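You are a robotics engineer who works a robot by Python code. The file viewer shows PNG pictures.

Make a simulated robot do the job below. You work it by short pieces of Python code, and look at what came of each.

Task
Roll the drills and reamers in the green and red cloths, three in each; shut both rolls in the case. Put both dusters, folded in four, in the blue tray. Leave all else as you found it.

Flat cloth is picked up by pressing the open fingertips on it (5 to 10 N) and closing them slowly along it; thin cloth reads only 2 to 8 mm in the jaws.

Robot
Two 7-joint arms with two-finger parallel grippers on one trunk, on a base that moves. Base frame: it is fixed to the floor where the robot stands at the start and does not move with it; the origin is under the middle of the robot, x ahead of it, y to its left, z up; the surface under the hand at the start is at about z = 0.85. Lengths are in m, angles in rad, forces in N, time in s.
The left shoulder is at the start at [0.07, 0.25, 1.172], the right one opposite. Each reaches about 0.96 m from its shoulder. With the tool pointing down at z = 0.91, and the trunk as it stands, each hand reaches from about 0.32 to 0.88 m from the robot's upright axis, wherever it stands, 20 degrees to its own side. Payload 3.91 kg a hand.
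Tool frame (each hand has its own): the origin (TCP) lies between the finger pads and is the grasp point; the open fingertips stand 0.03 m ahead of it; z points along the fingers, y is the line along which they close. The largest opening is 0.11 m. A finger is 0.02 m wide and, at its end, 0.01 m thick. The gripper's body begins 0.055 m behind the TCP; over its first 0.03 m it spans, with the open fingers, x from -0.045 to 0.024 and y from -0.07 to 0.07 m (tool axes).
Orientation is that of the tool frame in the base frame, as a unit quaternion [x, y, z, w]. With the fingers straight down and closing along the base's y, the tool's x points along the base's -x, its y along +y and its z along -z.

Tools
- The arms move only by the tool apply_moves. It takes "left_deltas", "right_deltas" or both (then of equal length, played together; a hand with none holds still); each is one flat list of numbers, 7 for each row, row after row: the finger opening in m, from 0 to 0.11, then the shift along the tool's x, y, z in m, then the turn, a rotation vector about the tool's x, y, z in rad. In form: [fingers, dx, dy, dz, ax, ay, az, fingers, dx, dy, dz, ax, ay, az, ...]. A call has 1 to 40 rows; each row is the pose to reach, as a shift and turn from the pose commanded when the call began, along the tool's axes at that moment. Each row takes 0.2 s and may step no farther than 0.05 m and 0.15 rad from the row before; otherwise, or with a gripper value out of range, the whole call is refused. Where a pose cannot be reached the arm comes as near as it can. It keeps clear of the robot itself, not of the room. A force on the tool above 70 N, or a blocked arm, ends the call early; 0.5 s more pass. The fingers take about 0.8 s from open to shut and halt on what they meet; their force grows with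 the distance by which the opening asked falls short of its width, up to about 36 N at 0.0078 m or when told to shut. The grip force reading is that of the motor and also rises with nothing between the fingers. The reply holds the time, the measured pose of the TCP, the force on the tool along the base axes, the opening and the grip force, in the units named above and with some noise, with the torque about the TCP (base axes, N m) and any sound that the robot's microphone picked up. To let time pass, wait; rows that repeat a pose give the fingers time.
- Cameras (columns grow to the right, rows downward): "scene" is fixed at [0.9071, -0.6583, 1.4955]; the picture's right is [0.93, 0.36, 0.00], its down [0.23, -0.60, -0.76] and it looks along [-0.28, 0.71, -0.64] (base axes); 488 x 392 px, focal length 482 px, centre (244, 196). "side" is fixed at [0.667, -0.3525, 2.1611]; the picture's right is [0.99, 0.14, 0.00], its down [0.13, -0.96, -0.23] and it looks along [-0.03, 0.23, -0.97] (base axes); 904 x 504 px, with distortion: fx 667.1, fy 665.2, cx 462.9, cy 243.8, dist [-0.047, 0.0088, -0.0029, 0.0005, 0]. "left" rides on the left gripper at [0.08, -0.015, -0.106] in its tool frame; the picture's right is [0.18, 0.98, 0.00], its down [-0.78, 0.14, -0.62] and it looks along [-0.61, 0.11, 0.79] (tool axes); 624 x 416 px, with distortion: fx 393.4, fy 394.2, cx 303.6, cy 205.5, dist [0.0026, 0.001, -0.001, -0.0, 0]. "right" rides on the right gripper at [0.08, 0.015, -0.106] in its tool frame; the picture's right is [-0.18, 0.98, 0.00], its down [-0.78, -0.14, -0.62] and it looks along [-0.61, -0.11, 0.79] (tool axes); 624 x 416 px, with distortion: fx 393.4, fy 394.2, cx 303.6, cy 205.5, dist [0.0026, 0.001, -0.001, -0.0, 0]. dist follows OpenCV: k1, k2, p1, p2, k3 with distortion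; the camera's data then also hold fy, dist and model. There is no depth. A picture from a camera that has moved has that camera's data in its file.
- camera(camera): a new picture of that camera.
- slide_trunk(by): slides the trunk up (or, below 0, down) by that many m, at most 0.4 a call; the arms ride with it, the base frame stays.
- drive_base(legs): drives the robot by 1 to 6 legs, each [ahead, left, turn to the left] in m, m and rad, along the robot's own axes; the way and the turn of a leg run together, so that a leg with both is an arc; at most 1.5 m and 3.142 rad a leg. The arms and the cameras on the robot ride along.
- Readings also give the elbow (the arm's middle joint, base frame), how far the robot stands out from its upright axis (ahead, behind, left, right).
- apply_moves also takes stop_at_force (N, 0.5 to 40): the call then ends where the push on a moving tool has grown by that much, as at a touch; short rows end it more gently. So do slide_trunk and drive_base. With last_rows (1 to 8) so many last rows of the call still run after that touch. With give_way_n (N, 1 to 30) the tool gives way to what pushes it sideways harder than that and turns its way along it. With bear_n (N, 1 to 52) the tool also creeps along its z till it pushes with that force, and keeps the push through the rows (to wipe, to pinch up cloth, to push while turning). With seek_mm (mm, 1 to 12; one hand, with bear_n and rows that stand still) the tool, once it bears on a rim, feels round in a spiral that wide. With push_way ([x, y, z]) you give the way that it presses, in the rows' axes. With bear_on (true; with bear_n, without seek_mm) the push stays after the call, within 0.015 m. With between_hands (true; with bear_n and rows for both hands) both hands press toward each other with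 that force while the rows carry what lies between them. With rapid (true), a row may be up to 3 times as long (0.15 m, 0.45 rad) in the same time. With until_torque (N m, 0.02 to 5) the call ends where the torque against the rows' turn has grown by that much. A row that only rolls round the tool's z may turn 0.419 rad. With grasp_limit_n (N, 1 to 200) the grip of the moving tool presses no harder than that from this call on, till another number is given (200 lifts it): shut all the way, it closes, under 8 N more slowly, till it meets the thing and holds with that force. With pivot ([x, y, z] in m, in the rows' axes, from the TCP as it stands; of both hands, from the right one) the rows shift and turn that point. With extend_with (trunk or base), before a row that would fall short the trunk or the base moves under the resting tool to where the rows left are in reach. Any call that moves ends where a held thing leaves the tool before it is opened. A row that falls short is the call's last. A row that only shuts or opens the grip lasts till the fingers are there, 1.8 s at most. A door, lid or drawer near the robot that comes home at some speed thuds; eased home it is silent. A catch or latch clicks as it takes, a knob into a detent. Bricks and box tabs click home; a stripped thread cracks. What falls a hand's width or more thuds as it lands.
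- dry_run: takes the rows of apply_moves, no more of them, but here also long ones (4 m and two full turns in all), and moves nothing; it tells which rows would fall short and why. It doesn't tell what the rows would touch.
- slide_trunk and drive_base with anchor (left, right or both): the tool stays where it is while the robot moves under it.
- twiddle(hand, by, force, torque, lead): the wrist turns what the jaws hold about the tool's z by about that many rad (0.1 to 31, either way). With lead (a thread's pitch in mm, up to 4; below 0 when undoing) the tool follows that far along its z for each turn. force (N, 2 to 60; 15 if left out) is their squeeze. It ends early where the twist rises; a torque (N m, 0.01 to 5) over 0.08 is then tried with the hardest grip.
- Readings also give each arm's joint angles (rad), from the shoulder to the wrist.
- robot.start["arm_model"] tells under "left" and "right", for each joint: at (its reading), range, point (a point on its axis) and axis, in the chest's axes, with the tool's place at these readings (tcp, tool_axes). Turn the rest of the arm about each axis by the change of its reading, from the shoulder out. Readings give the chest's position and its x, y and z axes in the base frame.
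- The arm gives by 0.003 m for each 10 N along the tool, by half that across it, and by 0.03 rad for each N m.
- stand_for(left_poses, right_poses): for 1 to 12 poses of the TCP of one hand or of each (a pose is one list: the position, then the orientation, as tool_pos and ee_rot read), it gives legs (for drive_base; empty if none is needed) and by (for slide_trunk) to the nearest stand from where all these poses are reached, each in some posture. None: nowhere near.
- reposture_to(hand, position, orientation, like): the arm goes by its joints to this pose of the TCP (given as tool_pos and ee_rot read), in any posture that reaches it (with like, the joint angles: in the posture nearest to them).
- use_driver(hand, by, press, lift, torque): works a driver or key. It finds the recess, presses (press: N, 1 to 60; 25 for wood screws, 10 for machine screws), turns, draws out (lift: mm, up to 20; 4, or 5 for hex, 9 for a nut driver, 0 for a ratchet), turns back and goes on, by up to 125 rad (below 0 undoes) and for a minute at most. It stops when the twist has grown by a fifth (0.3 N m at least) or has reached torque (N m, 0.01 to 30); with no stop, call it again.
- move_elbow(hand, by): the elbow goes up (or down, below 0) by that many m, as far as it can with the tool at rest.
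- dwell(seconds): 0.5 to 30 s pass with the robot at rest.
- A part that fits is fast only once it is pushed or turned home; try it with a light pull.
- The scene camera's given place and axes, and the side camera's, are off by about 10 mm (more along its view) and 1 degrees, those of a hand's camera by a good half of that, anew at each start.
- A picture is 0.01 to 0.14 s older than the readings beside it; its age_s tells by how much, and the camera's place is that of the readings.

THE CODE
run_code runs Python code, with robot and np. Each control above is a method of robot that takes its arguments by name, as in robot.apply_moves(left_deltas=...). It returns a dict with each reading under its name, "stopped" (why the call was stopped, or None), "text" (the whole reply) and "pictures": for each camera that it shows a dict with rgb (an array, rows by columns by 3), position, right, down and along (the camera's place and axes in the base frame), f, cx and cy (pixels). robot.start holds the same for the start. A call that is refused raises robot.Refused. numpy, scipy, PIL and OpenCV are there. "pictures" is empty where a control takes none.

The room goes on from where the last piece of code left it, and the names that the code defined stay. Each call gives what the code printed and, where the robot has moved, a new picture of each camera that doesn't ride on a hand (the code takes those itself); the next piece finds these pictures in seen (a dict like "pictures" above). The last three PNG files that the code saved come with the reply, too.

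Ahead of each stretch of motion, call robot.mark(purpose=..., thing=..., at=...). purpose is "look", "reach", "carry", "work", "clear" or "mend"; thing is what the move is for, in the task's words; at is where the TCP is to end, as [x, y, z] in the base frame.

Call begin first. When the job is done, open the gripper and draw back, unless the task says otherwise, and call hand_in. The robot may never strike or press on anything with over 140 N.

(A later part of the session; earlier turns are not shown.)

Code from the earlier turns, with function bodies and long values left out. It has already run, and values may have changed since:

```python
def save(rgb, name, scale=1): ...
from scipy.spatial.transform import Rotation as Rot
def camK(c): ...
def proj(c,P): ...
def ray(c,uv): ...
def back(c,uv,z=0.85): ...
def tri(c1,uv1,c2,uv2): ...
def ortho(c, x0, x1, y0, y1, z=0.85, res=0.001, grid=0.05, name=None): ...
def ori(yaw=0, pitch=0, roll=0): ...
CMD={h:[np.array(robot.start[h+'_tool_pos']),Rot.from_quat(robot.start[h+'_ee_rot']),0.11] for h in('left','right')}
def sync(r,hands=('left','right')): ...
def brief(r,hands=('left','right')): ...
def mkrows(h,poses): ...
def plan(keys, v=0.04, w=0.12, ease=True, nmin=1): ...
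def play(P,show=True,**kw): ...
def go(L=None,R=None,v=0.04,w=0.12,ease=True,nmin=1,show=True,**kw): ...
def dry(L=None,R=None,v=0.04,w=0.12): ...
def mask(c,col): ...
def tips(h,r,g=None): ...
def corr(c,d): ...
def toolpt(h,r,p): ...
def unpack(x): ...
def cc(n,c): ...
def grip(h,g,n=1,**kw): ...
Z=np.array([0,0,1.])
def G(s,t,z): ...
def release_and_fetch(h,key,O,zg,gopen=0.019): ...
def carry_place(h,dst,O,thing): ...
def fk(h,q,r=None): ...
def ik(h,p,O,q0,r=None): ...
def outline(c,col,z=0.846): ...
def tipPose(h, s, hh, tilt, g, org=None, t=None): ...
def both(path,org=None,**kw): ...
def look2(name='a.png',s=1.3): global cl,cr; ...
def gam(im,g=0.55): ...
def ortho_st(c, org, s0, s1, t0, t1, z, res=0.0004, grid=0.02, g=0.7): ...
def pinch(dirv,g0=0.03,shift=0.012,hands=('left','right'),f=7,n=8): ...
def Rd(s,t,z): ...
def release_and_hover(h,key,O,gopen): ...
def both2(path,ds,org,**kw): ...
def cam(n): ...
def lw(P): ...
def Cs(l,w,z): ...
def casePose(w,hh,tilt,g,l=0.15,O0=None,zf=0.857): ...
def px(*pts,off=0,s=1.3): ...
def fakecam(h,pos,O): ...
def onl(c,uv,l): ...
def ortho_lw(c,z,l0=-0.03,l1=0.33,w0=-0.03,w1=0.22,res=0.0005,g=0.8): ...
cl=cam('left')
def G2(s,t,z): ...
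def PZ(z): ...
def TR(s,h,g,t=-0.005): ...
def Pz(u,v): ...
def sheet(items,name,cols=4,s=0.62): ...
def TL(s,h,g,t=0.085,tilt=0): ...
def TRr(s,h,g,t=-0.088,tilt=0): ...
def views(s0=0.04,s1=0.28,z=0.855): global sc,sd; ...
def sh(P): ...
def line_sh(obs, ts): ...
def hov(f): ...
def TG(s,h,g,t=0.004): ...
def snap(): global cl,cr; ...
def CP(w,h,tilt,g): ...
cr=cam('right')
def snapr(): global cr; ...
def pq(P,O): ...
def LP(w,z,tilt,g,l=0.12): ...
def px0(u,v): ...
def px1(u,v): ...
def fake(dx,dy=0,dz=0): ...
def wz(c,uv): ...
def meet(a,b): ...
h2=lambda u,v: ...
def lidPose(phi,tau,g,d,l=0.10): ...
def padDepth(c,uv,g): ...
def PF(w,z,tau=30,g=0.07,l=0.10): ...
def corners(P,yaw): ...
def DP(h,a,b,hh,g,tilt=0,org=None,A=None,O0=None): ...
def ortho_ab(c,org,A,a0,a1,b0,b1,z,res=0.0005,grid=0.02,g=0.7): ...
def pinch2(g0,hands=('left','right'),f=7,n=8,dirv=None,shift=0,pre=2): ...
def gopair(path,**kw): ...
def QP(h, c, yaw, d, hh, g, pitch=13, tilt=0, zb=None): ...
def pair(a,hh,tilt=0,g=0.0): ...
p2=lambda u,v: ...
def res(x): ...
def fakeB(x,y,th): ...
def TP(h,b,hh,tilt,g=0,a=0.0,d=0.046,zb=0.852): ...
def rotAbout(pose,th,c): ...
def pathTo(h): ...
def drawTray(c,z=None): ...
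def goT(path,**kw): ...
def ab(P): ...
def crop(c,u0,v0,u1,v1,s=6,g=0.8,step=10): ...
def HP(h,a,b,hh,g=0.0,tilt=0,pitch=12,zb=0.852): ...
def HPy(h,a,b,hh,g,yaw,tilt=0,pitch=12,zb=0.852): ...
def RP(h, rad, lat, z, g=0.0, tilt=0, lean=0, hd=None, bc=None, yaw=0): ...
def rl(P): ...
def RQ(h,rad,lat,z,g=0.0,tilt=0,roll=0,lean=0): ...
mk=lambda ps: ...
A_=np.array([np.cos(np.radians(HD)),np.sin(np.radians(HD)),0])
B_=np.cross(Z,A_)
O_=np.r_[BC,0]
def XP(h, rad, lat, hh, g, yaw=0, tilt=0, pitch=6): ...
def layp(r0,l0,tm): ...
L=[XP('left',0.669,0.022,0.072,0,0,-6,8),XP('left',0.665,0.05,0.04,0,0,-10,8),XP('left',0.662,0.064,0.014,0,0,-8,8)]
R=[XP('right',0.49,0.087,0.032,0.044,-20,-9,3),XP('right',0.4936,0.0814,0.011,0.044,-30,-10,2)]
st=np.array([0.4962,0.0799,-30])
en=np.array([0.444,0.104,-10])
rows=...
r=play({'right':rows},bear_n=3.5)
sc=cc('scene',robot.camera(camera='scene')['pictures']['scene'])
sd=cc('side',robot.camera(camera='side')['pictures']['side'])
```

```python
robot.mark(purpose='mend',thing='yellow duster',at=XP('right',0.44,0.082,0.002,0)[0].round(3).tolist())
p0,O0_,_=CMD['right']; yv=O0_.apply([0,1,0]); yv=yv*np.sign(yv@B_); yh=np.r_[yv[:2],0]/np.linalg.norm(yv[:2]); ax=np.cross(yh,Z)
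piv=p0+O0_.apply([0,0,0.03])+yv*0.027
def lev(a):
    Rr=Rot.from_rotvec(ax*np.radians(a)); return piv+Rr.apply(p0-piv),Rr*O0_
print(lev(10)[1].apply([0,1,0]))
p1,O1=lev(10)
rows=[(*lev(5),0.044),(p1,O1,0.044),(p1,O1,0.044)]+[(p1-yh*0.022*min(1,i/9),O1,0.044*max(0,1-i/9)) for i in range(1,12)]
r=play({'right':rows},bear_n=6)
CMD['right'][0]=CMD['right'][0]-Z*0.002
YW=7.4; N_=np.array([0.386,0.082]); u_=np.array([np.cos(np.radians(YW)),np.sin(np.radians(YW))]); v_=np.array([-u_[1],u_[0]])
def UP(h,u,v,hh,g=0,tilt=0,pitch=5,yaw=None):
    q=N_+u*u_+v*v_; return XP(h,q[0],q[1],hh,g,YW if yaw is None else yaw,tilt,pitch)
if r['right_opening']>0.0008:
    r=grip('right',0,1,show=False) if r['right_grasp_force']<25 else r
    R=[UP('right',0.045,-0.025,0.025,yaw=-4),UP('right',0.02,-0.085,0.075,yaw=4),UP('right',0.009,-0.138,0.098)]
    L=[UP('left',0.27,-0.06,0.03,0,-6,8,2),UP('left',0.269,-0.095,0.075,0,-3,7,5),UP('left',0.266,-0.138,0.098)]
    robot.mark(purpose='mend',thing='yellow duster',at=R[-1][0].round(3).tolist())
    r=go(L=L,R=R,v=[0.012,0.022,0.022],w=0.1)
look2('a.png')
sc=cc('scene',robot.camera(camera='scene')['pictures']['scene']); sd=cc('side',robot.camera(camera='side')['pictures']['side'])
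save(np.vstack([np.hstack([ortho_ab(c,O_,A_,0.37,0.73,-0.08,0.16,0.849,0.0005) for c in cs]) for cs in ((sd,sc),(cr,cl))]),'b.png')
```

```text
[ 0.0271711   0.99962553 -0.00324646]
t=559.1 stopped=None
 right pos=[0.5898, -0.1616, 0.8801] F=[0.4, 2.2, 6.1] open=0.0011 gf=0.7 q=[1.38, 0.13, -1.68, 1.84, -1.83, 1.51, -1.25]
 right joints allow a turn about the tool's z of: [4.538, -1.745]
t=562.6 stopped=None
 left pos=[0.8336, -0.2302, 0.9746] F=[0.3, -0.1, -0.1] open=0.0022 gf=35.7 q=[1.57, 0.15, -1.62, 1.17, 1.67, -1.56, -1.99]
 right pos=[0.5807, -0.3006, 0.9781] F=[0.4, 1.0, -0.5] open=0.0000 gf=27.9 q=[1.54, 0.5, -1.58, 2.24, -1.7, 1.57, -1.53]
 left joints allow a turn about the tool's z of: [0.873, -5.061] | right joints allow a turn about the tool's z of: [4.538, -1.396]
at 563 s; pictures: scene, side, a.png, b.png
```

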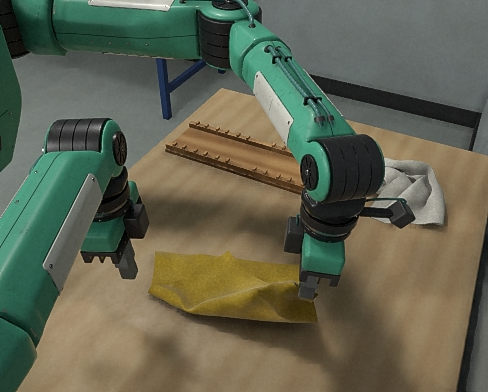

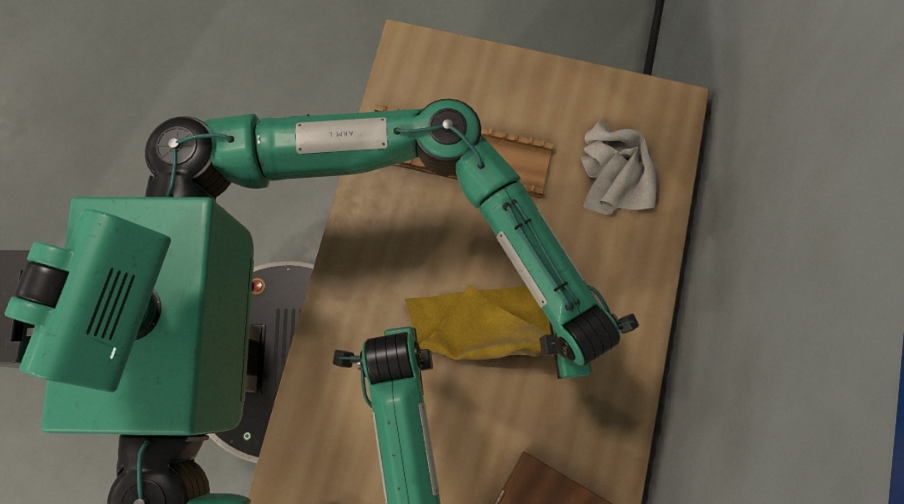

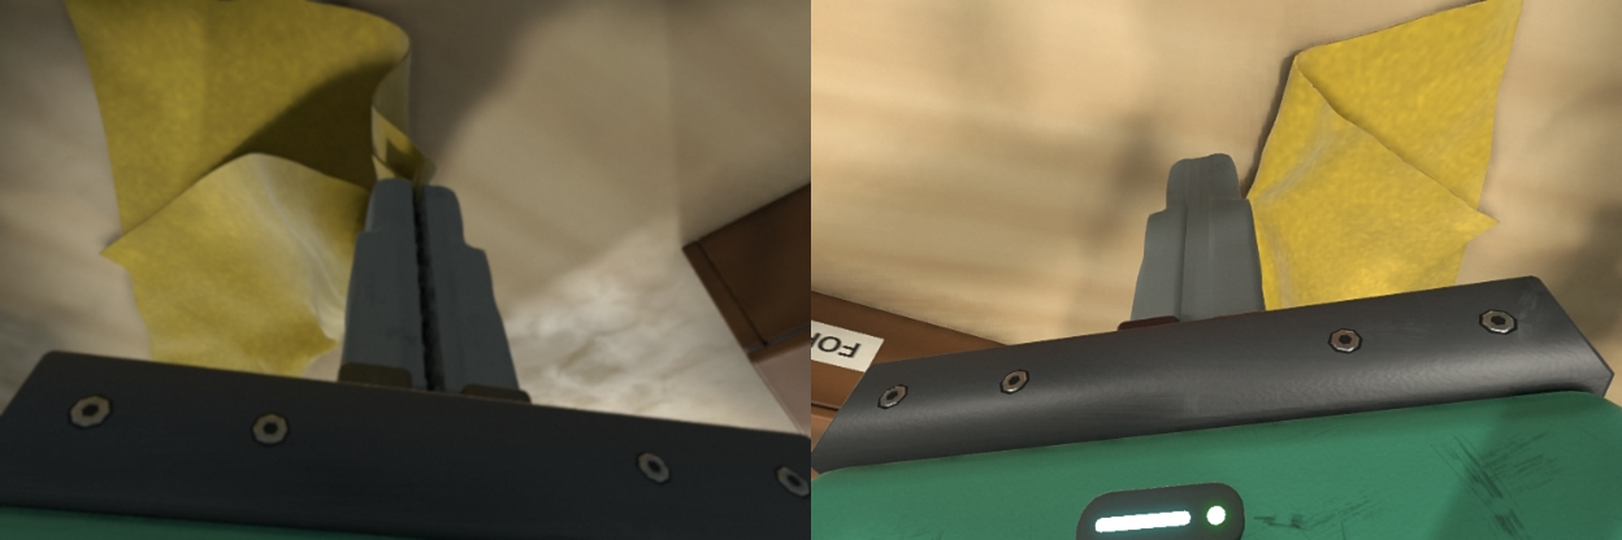

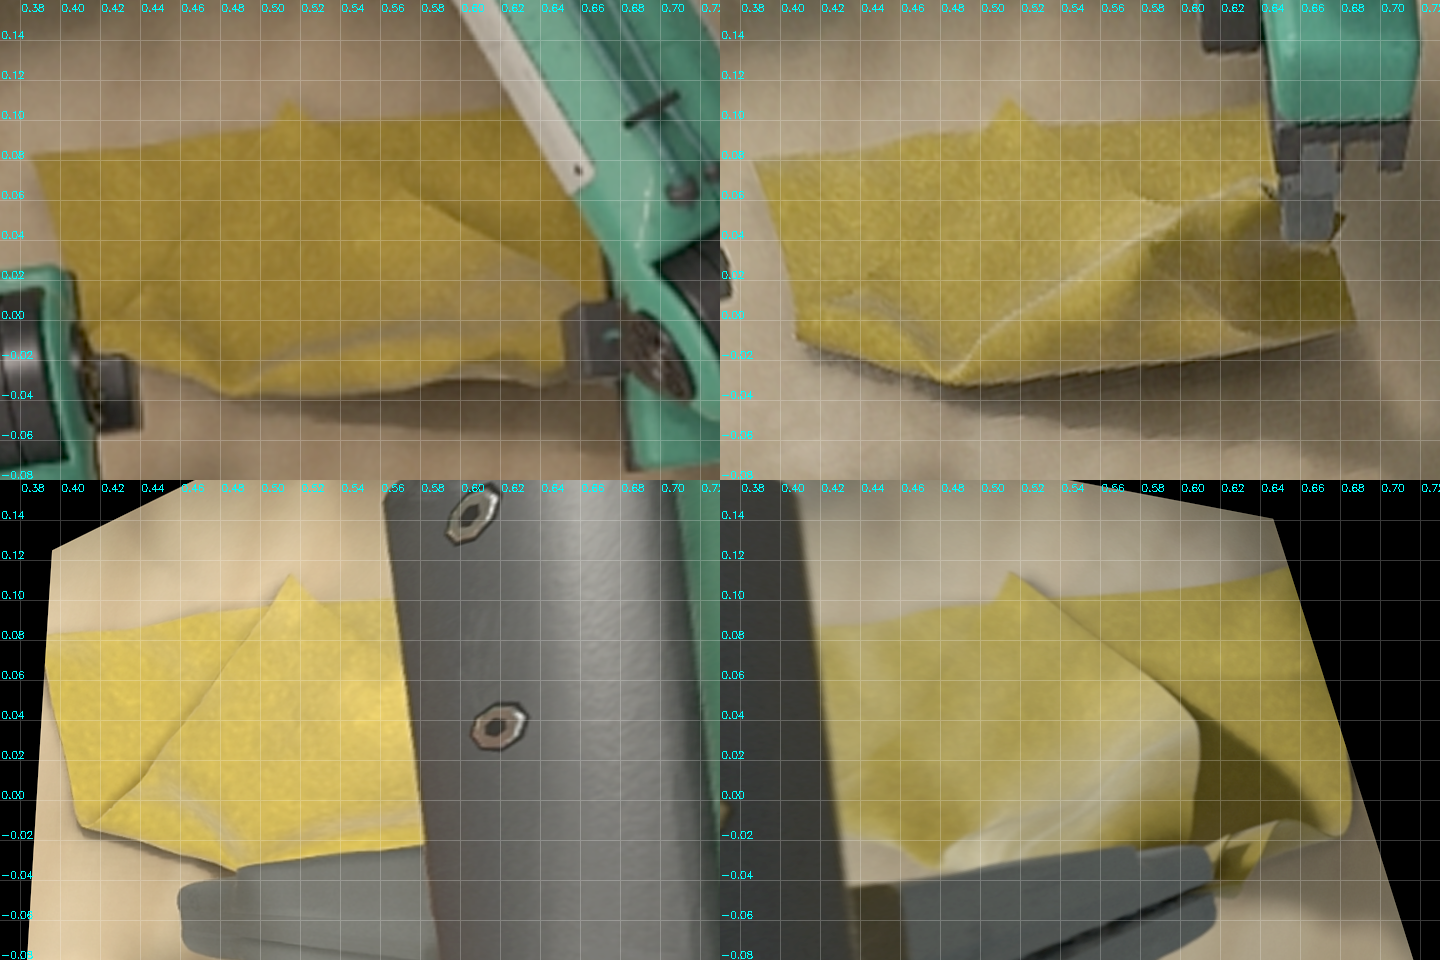

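```python
print(rl(back(cr,[((1500-811)/1.3,222/1.3),((1400-811)/1.3,159/1.3),((1465-811)/1.3,242/1.3)],0.849)))
def hc(corner,yaw,xo=-0.005,yo=0.029):
    u=np.array([np.cos(np.radians(yaw)),np.sin(np.radians(yaw))]); v=np.array([-u[1],u[0]]); return np.array(corner)-xo*u-yo*v
st=np.r_[hc((0.5155,0.113),-36),-36]; en=np.r_[hc((0.45,0.153),-14),-14]
R=[XP('right',0.47,0.04,0.075,0.03,-15,-5,3),XP('right',st[0],st[1],0.032,0.046,-33,-10,2),XP('right',st[0],st[1],0.012,0.046,-36,-10,2)]
L=[XP('left',0.669,0.022,0.072,0,4,-4,7),XP('left',0.666,0.05,0.045,0,2,-8,8),XP('left',0.664,0.058,0.03,0,2,-8,8)]
r=dry(L=L,R=R)
if 'every row' in r['text']:
    robot.mark(purpose='mend',thing='yellow duster',at=R[-1][0].round(3).tolist())
    r=go(L=L,R=R,v=[0.03,0.025,0.012],w=0.12)
    look2('a.png')
```

```text
[[0.5149 0.1139 0.849 ]
 [0.4682 0.0461 0.849 ]
 [0.5291 0.0977 0.849 ]]
8 rows: every row is in reach
t=565.7 stopped=None
 left pos=[0.82, -0.1479, 0.9071] F=[0.1, -0.3, 0.2] open=0.0022 gf=35.8 q=[1.45, 0.36, -1.6, 1.28, 1.68, -1.44, -2.21]
 right pos=[0.6548, -0.1435, 0.8907] F=[0.0, 0.8, -0.4] open=0.0458 gf=0.0 q=[1.43, 0.03, -1.66, 1.52, -1.66, 1.64, -1.02]
 left joints allow a turn about the tool's z of: [0.698, -5.236] | right joints allow a turn about the tool's z of: [4.014, -1.92]
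at 566 s; pictures: scene, side, a.png
```

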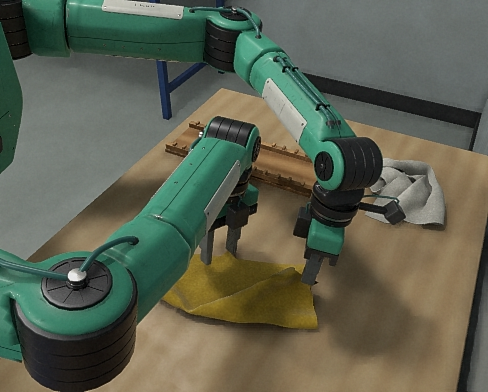

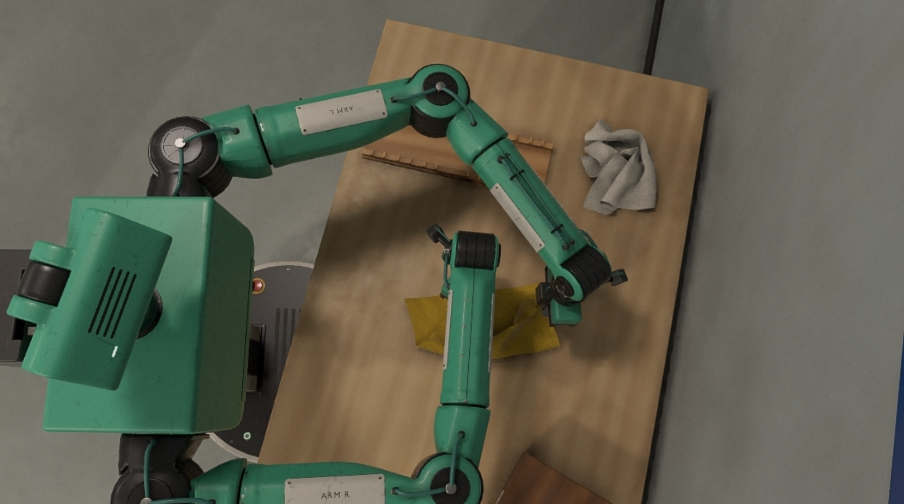

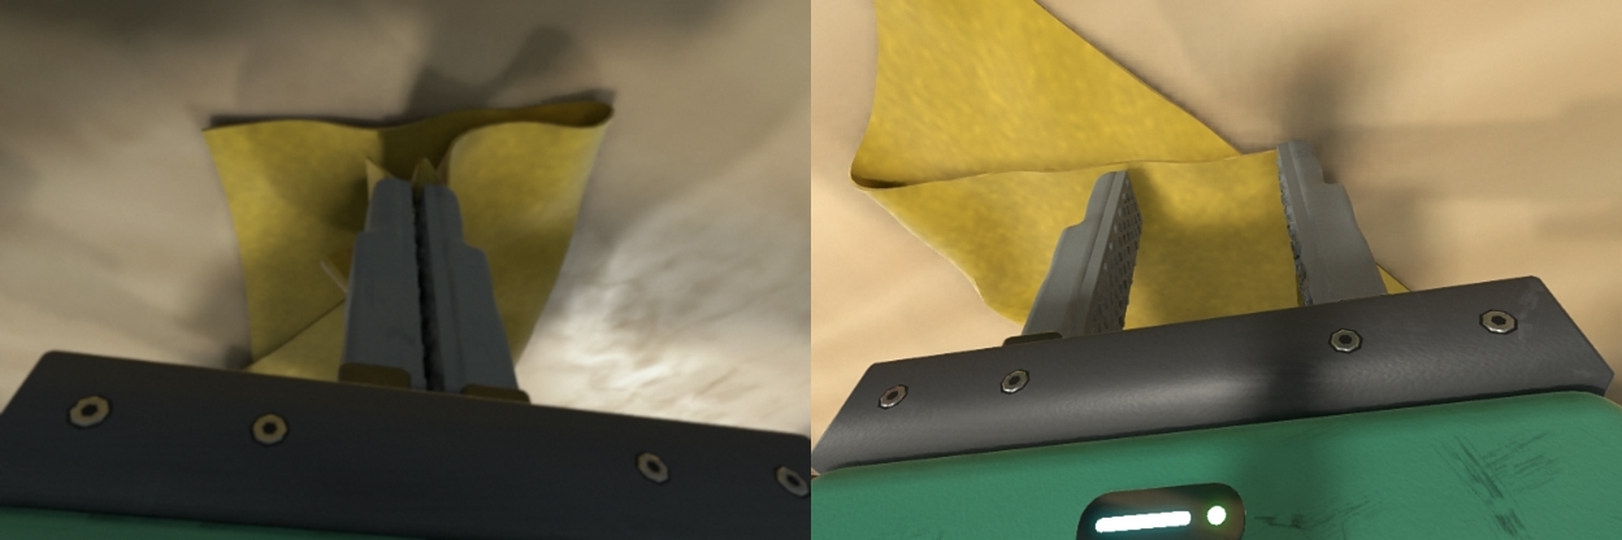

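```python
st=np.r_[hc((0.5155,0.113),-36,-0.0105,0.030),-36]; en=np.r_[hc((0.452,0.155),-14,-0.0105,0.030),-14]
robot.mark(purpose='mend',thing='yellow duster',at=XP('right',en[0],en[1],0.005,0)[0].round(3).tolist())
rows=[XP('right',st[0],st[1],0.009,0.046,st[2],-10,2)]*3+[XP('right',*(st+(en-st)*s)[:2],0.009,0.046,(st+(en-st)*s)[2],-10,2) for s in (0.08,0.2,0.36,0.54,0.72,0.88,1)]
r=play({'right':rows},bear_n=3.5)
look2('a.png'); save(np.hstack([ortho_ab(c,O_,A_,0.37,0.73,-0.08,0.19,0.849,0.0005) for c in (cr,cl)]),'b.png')
```

```text
t=568.1 stopped=None
 right pos=[0.6009, -0.1142, 0.8835] F=[1.3, 0.3, 5.0] open=0.0455 gf=0.2 q=[1.43, -0.06, -1.7, 1.58, -1.7, 1.62, -1.24]
 right joints allow a turn about the tool's z of: [4.363, -1.745]
at 568 s; pictures: scene, side, a.png, b.png
```

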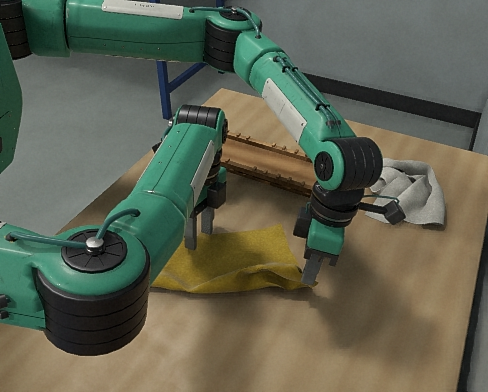

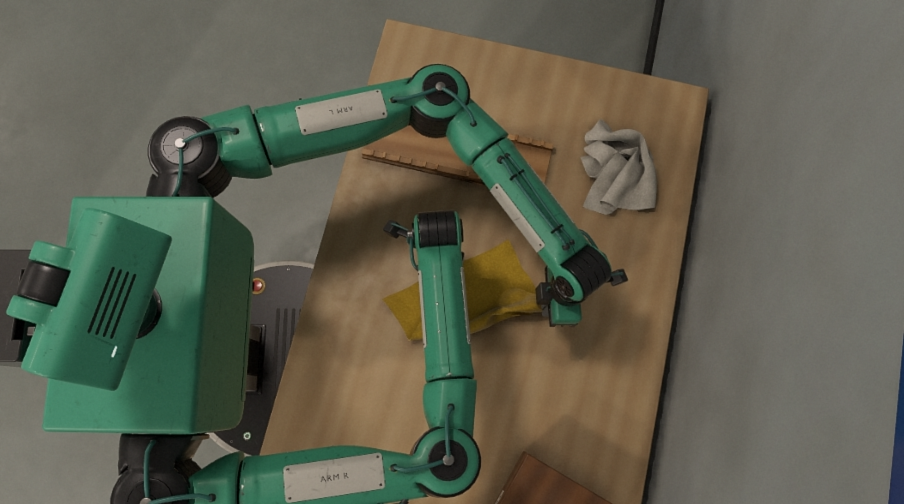

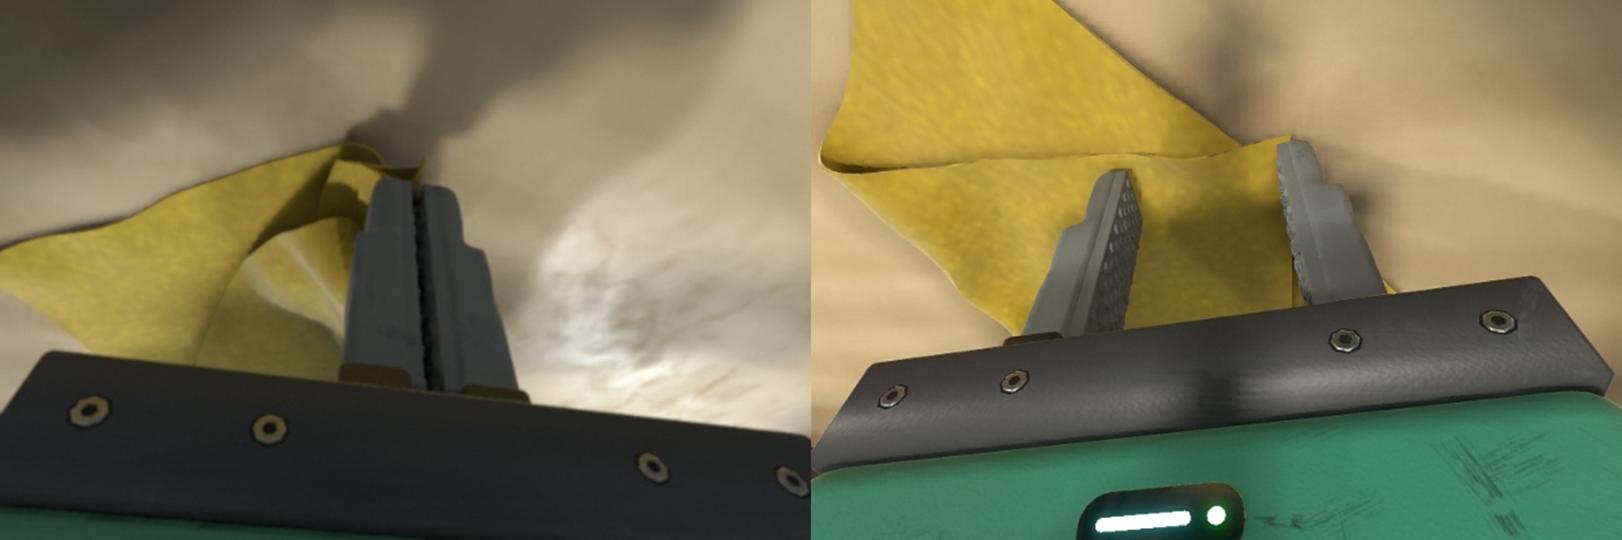

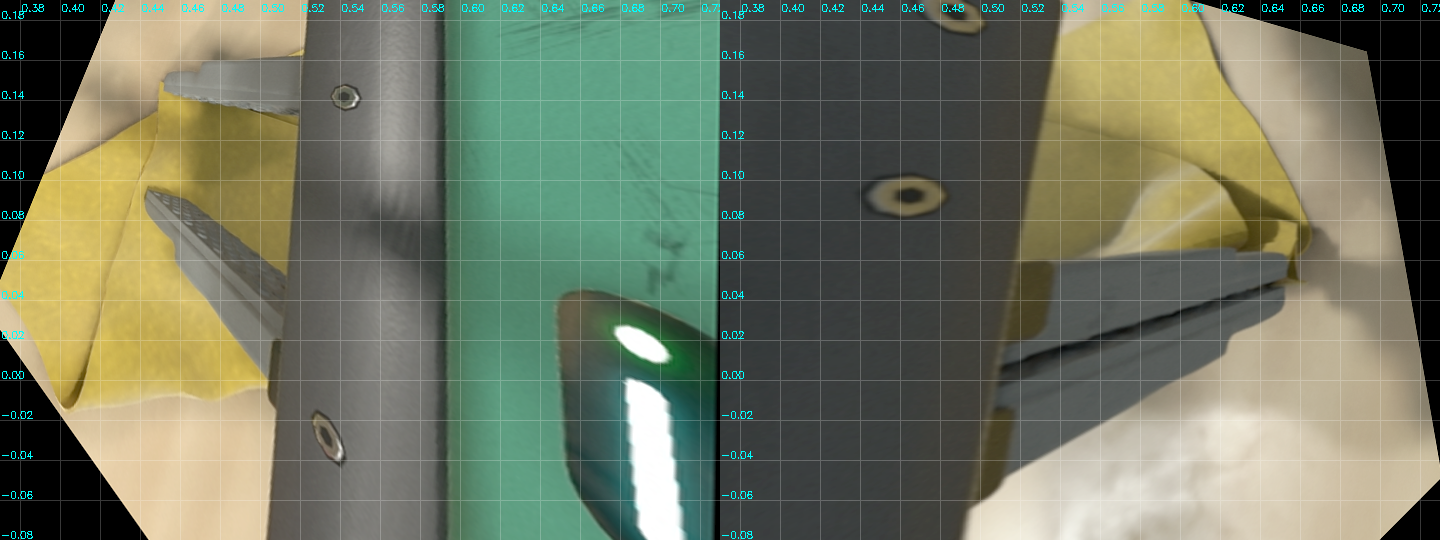

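```python
def level_pinch(h,g0,sgn,ang=10,f=7,n=9):
    p0,O0_,_=CMD[h]; yv=O0_.apply([0,1,0]); yv=yv*sgn; yh=np.r_[yv[:2],0]/np.linalg.norm(yv[:2]); ax=np.cross(yh,Z)
    piv=p0+O0_.apply([0,0,0.03])+yv*(g0/2+0.005)
    def lev(a):
        Rr=Rot.from_rotvec(ax*np.radians(a)); return piv+Rr.apply(p0-piv),Rr*O0_
    p1,O1=lev(ang)
    rows=[(*lev(ang/2),g0),(p1,O1,g0),(p1,O1,g0)]+[(p1,O1,g0*max(0,1-i/n)) for i in range(1,n+4)]
    r=play({h:rows},bear_n=f); CMD[h][0]=CMD[h][0]-Z*0.002
    return r
robot.mark(purpose='mend',thing='yellow duster',at=CMD['right'][0].round(3).tolist())
r=level_pinch('right',0.046,1,9.5,8)
look2('a.png')
```

```text
t=577.9 stopped=None
 right pos=[0.5993, -0.1202, 0.8804] F=[1.0, -1.2, 9.9] open=0.0062 gf=4.6 q=[1.4, 0.03, -1.69, 1.7, -1.79, 1.5, -1.21]
 right joints allow a turn about the tool's z of: [4.363, -1.745]
at 578 s; pictures: scene, side, a.png
```

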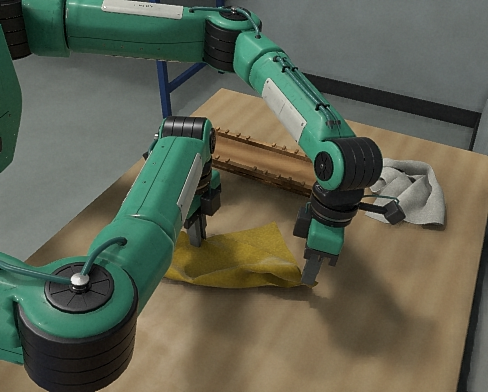

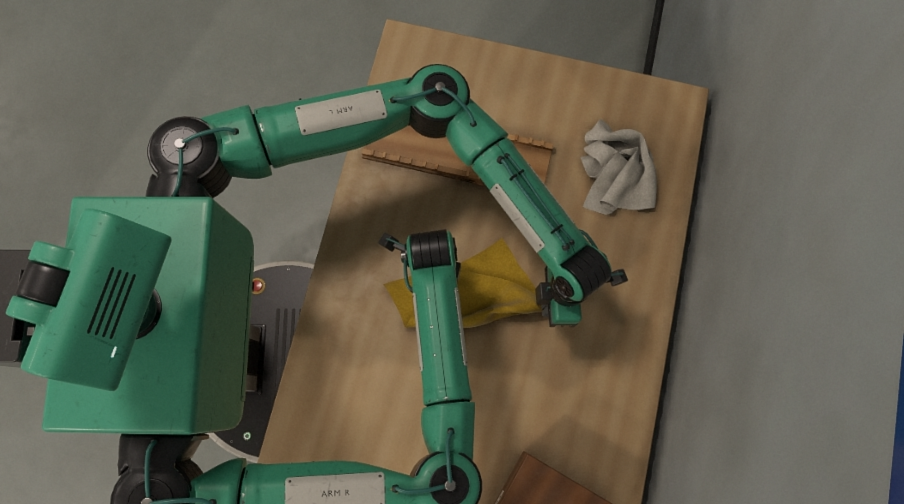

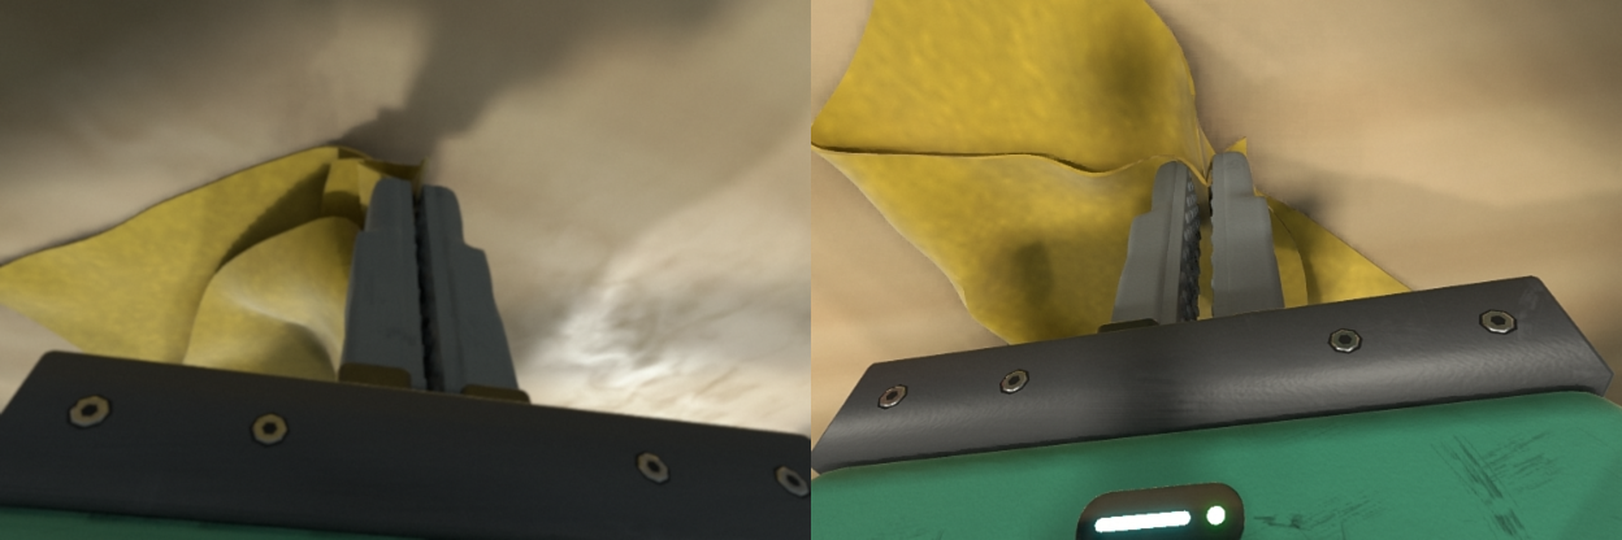

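```python
robot.mark(purpose='mend',thing='yellow duster',at=XP('right',0.42,0.05,0.1,0)[0].round(3).tolist())
r=grip('right',0,1)
R=[XP('right',0.447,0.11,0.025,0,-10,0,3),XP('right',0.43,0.07,0.1,0,-2,0,4)]
L=[XP('left',0.666,0.058,0.045,0,1,-5,7),XP('left',0.675,0.06,0.1,0,-1,0,4)]
r=go(L=L,R=R,v=[0.012,0.025])
look2('a.png')
```

```text
t=578.2 stopped=None
 right pos=[0.5993, -0.1203, 0.8804] F=[1.0, -0.8, 9.3] open=0.0062 gf=4.2 q=[1.4, 0.03, -1.69, 1.7, -1.79, 1.5, -1.21]
 right joints allow a turn about the tool's z of: [4.363, -1.745]
t=580.2 stopped=None
 left pos=[0.8295, -0.1489, 0.9767] F=[-0.4, -0.5, -0.3] open=0.0022 gf=36.0 q=[1.58, 0.31, -1.62, 1.28, 1.65, -1.56, -2.19]
 right pos=[0.5821, -0.1743, 0.9782] F=[1.0, 0.9, -0.3] open=0.0037 gf=36.1 q=[1.55, 0.16, -1.58, 1.95, -1.66, 1.58, -1.32]
 left joints allow a turn about the tool's z of: [0.698, -5.236] | right joints allow a turn about the tool's z of: [4.363, -1.571]
at 581 s; pictures: scene, side, a.png
```

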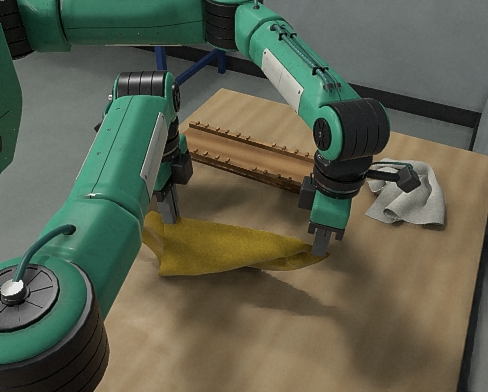

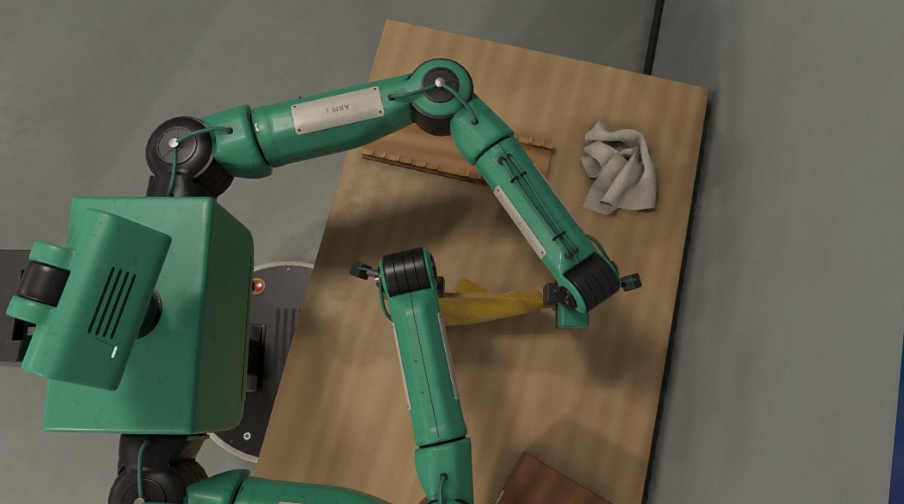

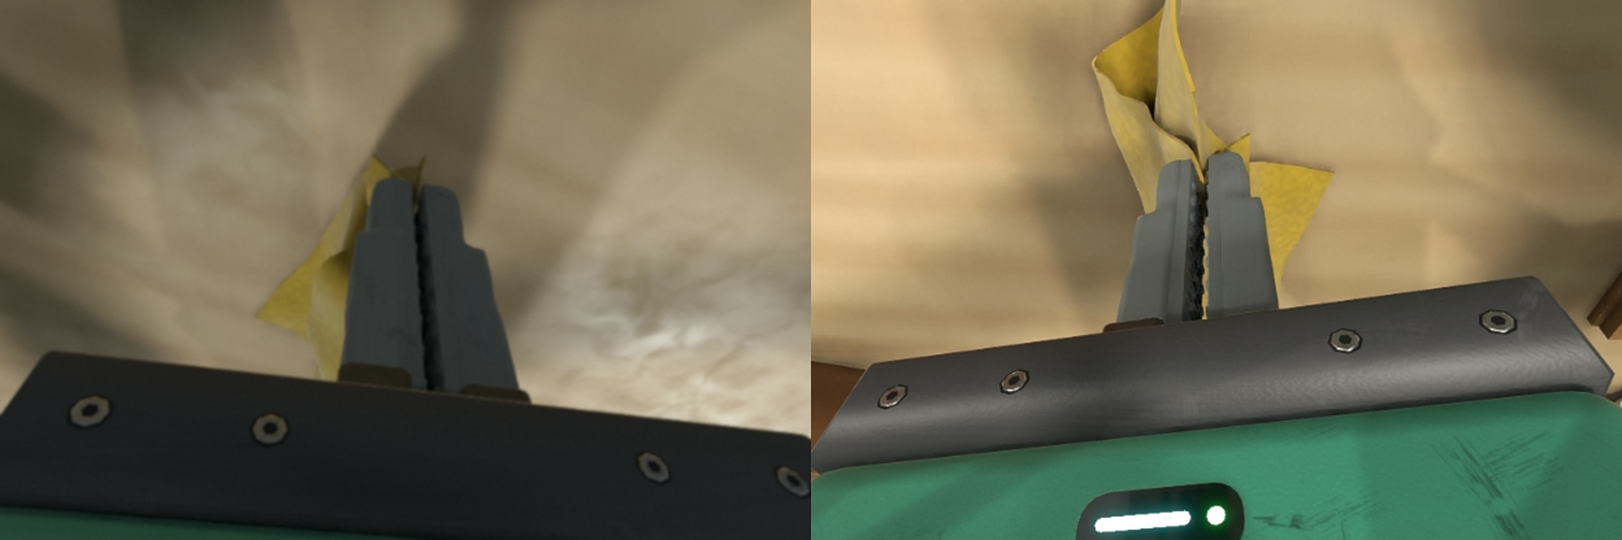

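```python
print(rl(tri(cr,[(401.5,132)],cl,[(197,243)])), rl(back(cr,[(401.5,132),(345,124),(362,213)],0.849)))
sd=cc('side',seen['side']); sc=cc('scene',seen['scene'])
save(np.hstack([crop(sd,420,260,580,350,5,g=0.65,step=20),crop(sc,130,190,330,280,5,g=0.65,step=20)]),'a.png')
L=[XP('left',0.6,0.1,0.07,0,0,-4,10),XP('left',0.535,0.10,0.012,0,0,-4,14)]; R=[XP('right',0.42,0.06,0.1,0,0,2,8),XP('right',0.41,0.05,0.1,0,0,3,10)]
r=dry(L=L,R=R)
```

```text
[[0.5035 0.1271 0.8444 0.0037]] [[0.5002 0.1245 0.849 ]
 [0.485  0.0871 0.849 ]
 [0.5704 0.0883 0.849 ]]
5 rows: every row is in reach
at 581 s; pictures: scene, side, a.png
```

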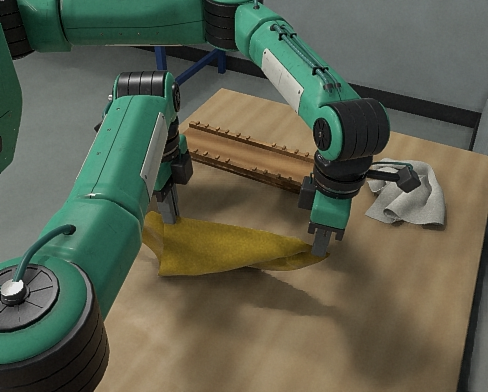

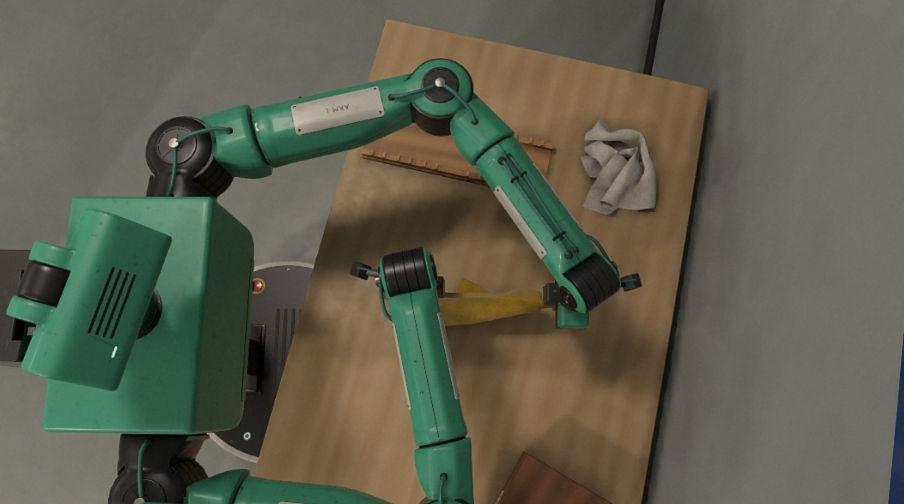

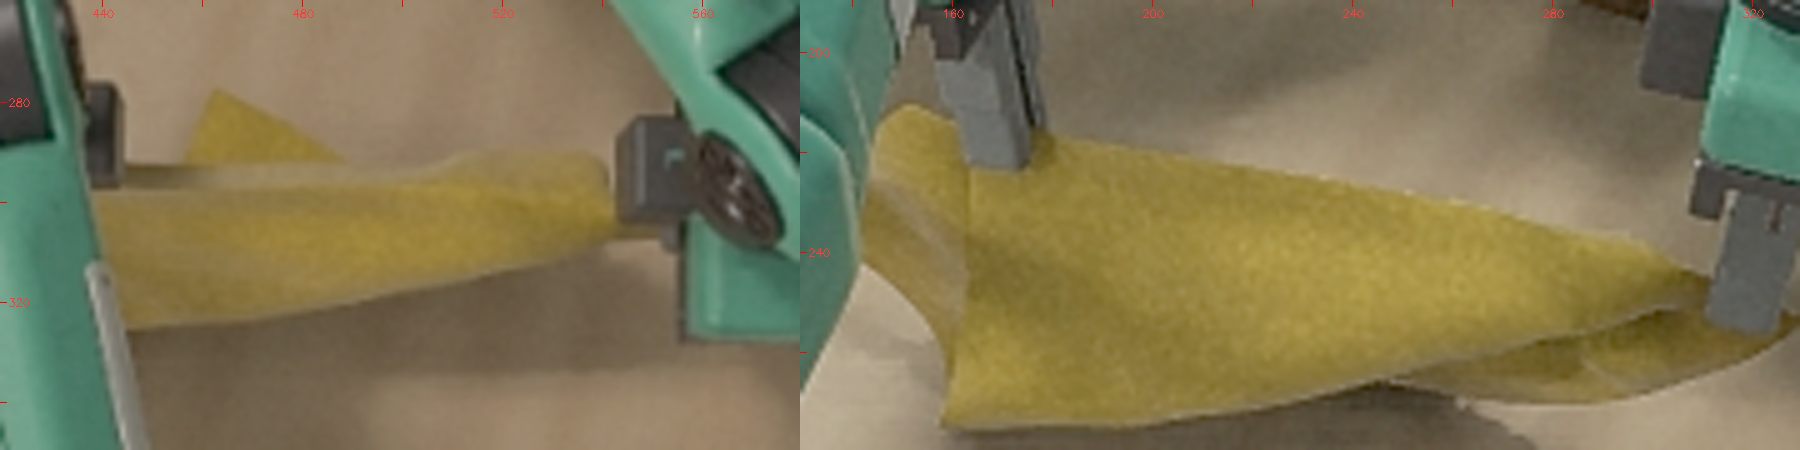

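```python
L=[XP('left',0.59,0.11,0.075,0,0,-4,10),XP('left',0.525,0.108,0.035,0,0,-2,14),XP('left',0.511,0.102,0.012,0,0,0,15)]
R=[XP('right',0.42,0.07,0.095,0,0,2,8),XP('right',0.406,0.068,0.088,0,0,3,11),XP('right',0.402,0.066,0.085,0,0,3,12)]
r=dry(L=L,R=R)
if 'every row' in r['text']:
    robot.mark(purpose='mend',thing='yellow duster',at=L[-1][0].round(3).tolist())
    r=go(L=L,R=R,v=[0.03,0.025,0.012])
    look2('a.png')
```

```text
6 rows: every row is in reach
t=583.7 stopped=None
 left pos=[0.6663, -0.1301, 0.8892] F=[-0.1, -0.2, 0.2] open=0.0022 gf=36.0 q=[1.44, 0.55, -1.68, 1.76, 1.67, -1.5, -1.93]
 right pos=[0.5514, -0.1844, 0.964] F=[0.6, 0.9, -0.4] open=0.0037 gf=36.0 q=[1.54, 0.17, -1.64, 2.11, -1.84, 1.55, -1.18]
 left joints allow a turn about the tool's z of: [1.047, -5.236] | right joints allow a turn about the tool's z of: [4.363, -1.745]
at 584 s; pictures: scene, side, a.png
```

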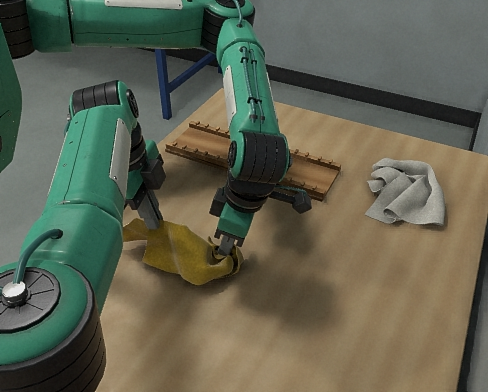

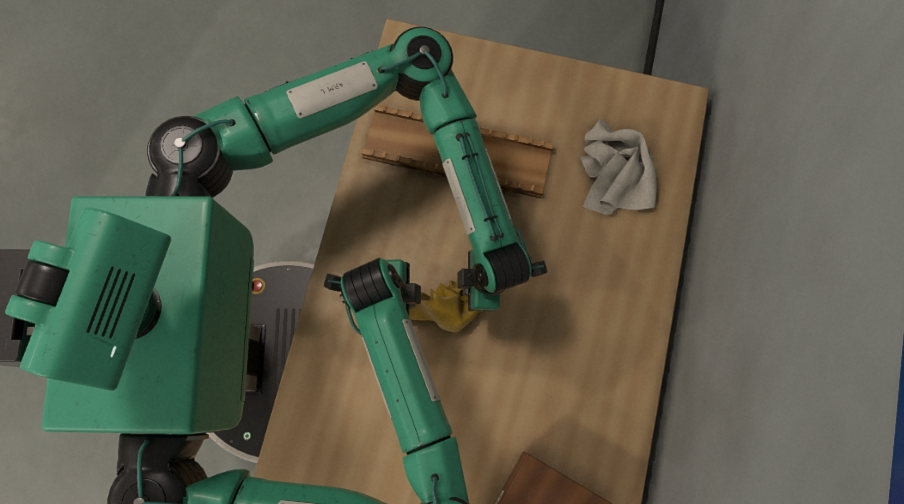

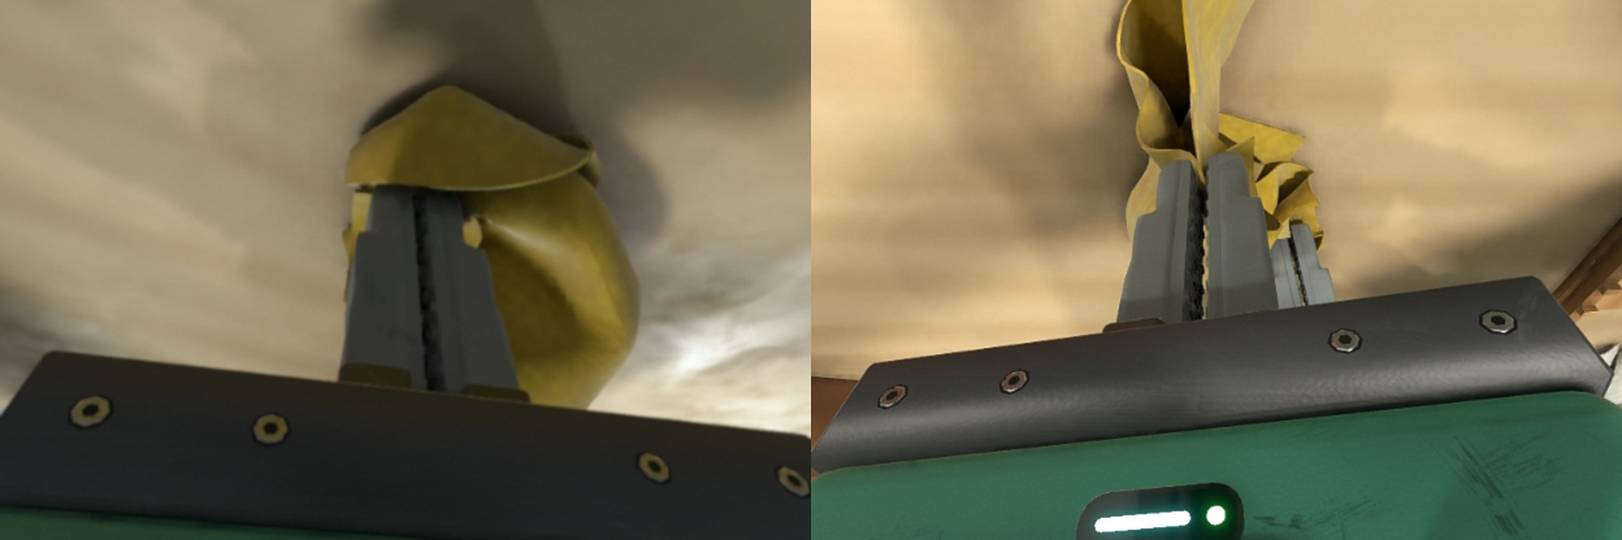

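```python
print(rl(back(cr,[(380,105),(315,88),(368,123)],0.849)))
sd=cc('side',seen['side']); sc=cc('scene',seen['scene'])
save(np.hstack([crop(cr,280,60,420,220,6,g=0.9,step=20),crop(sd,400,260,500,350,7,g=0.6,step=20)[:630,:].repeat(1,0) if False else np.pad(crop(sd,400,260,500,350,7,g=0.6,step=20),((0,330),(0,0),(0,0)))]),'a.png')
save(crop(sc,110,190,270,300,8,g=0.6,step=20),'b.png')
```

```text
[[0.4566 0.1142 0.849 ]
 [0.4341 0.075  0.849 ]
 [0.469  0.1056 0.849 ]]
at 584 s; pictures: a.png, b.png
```

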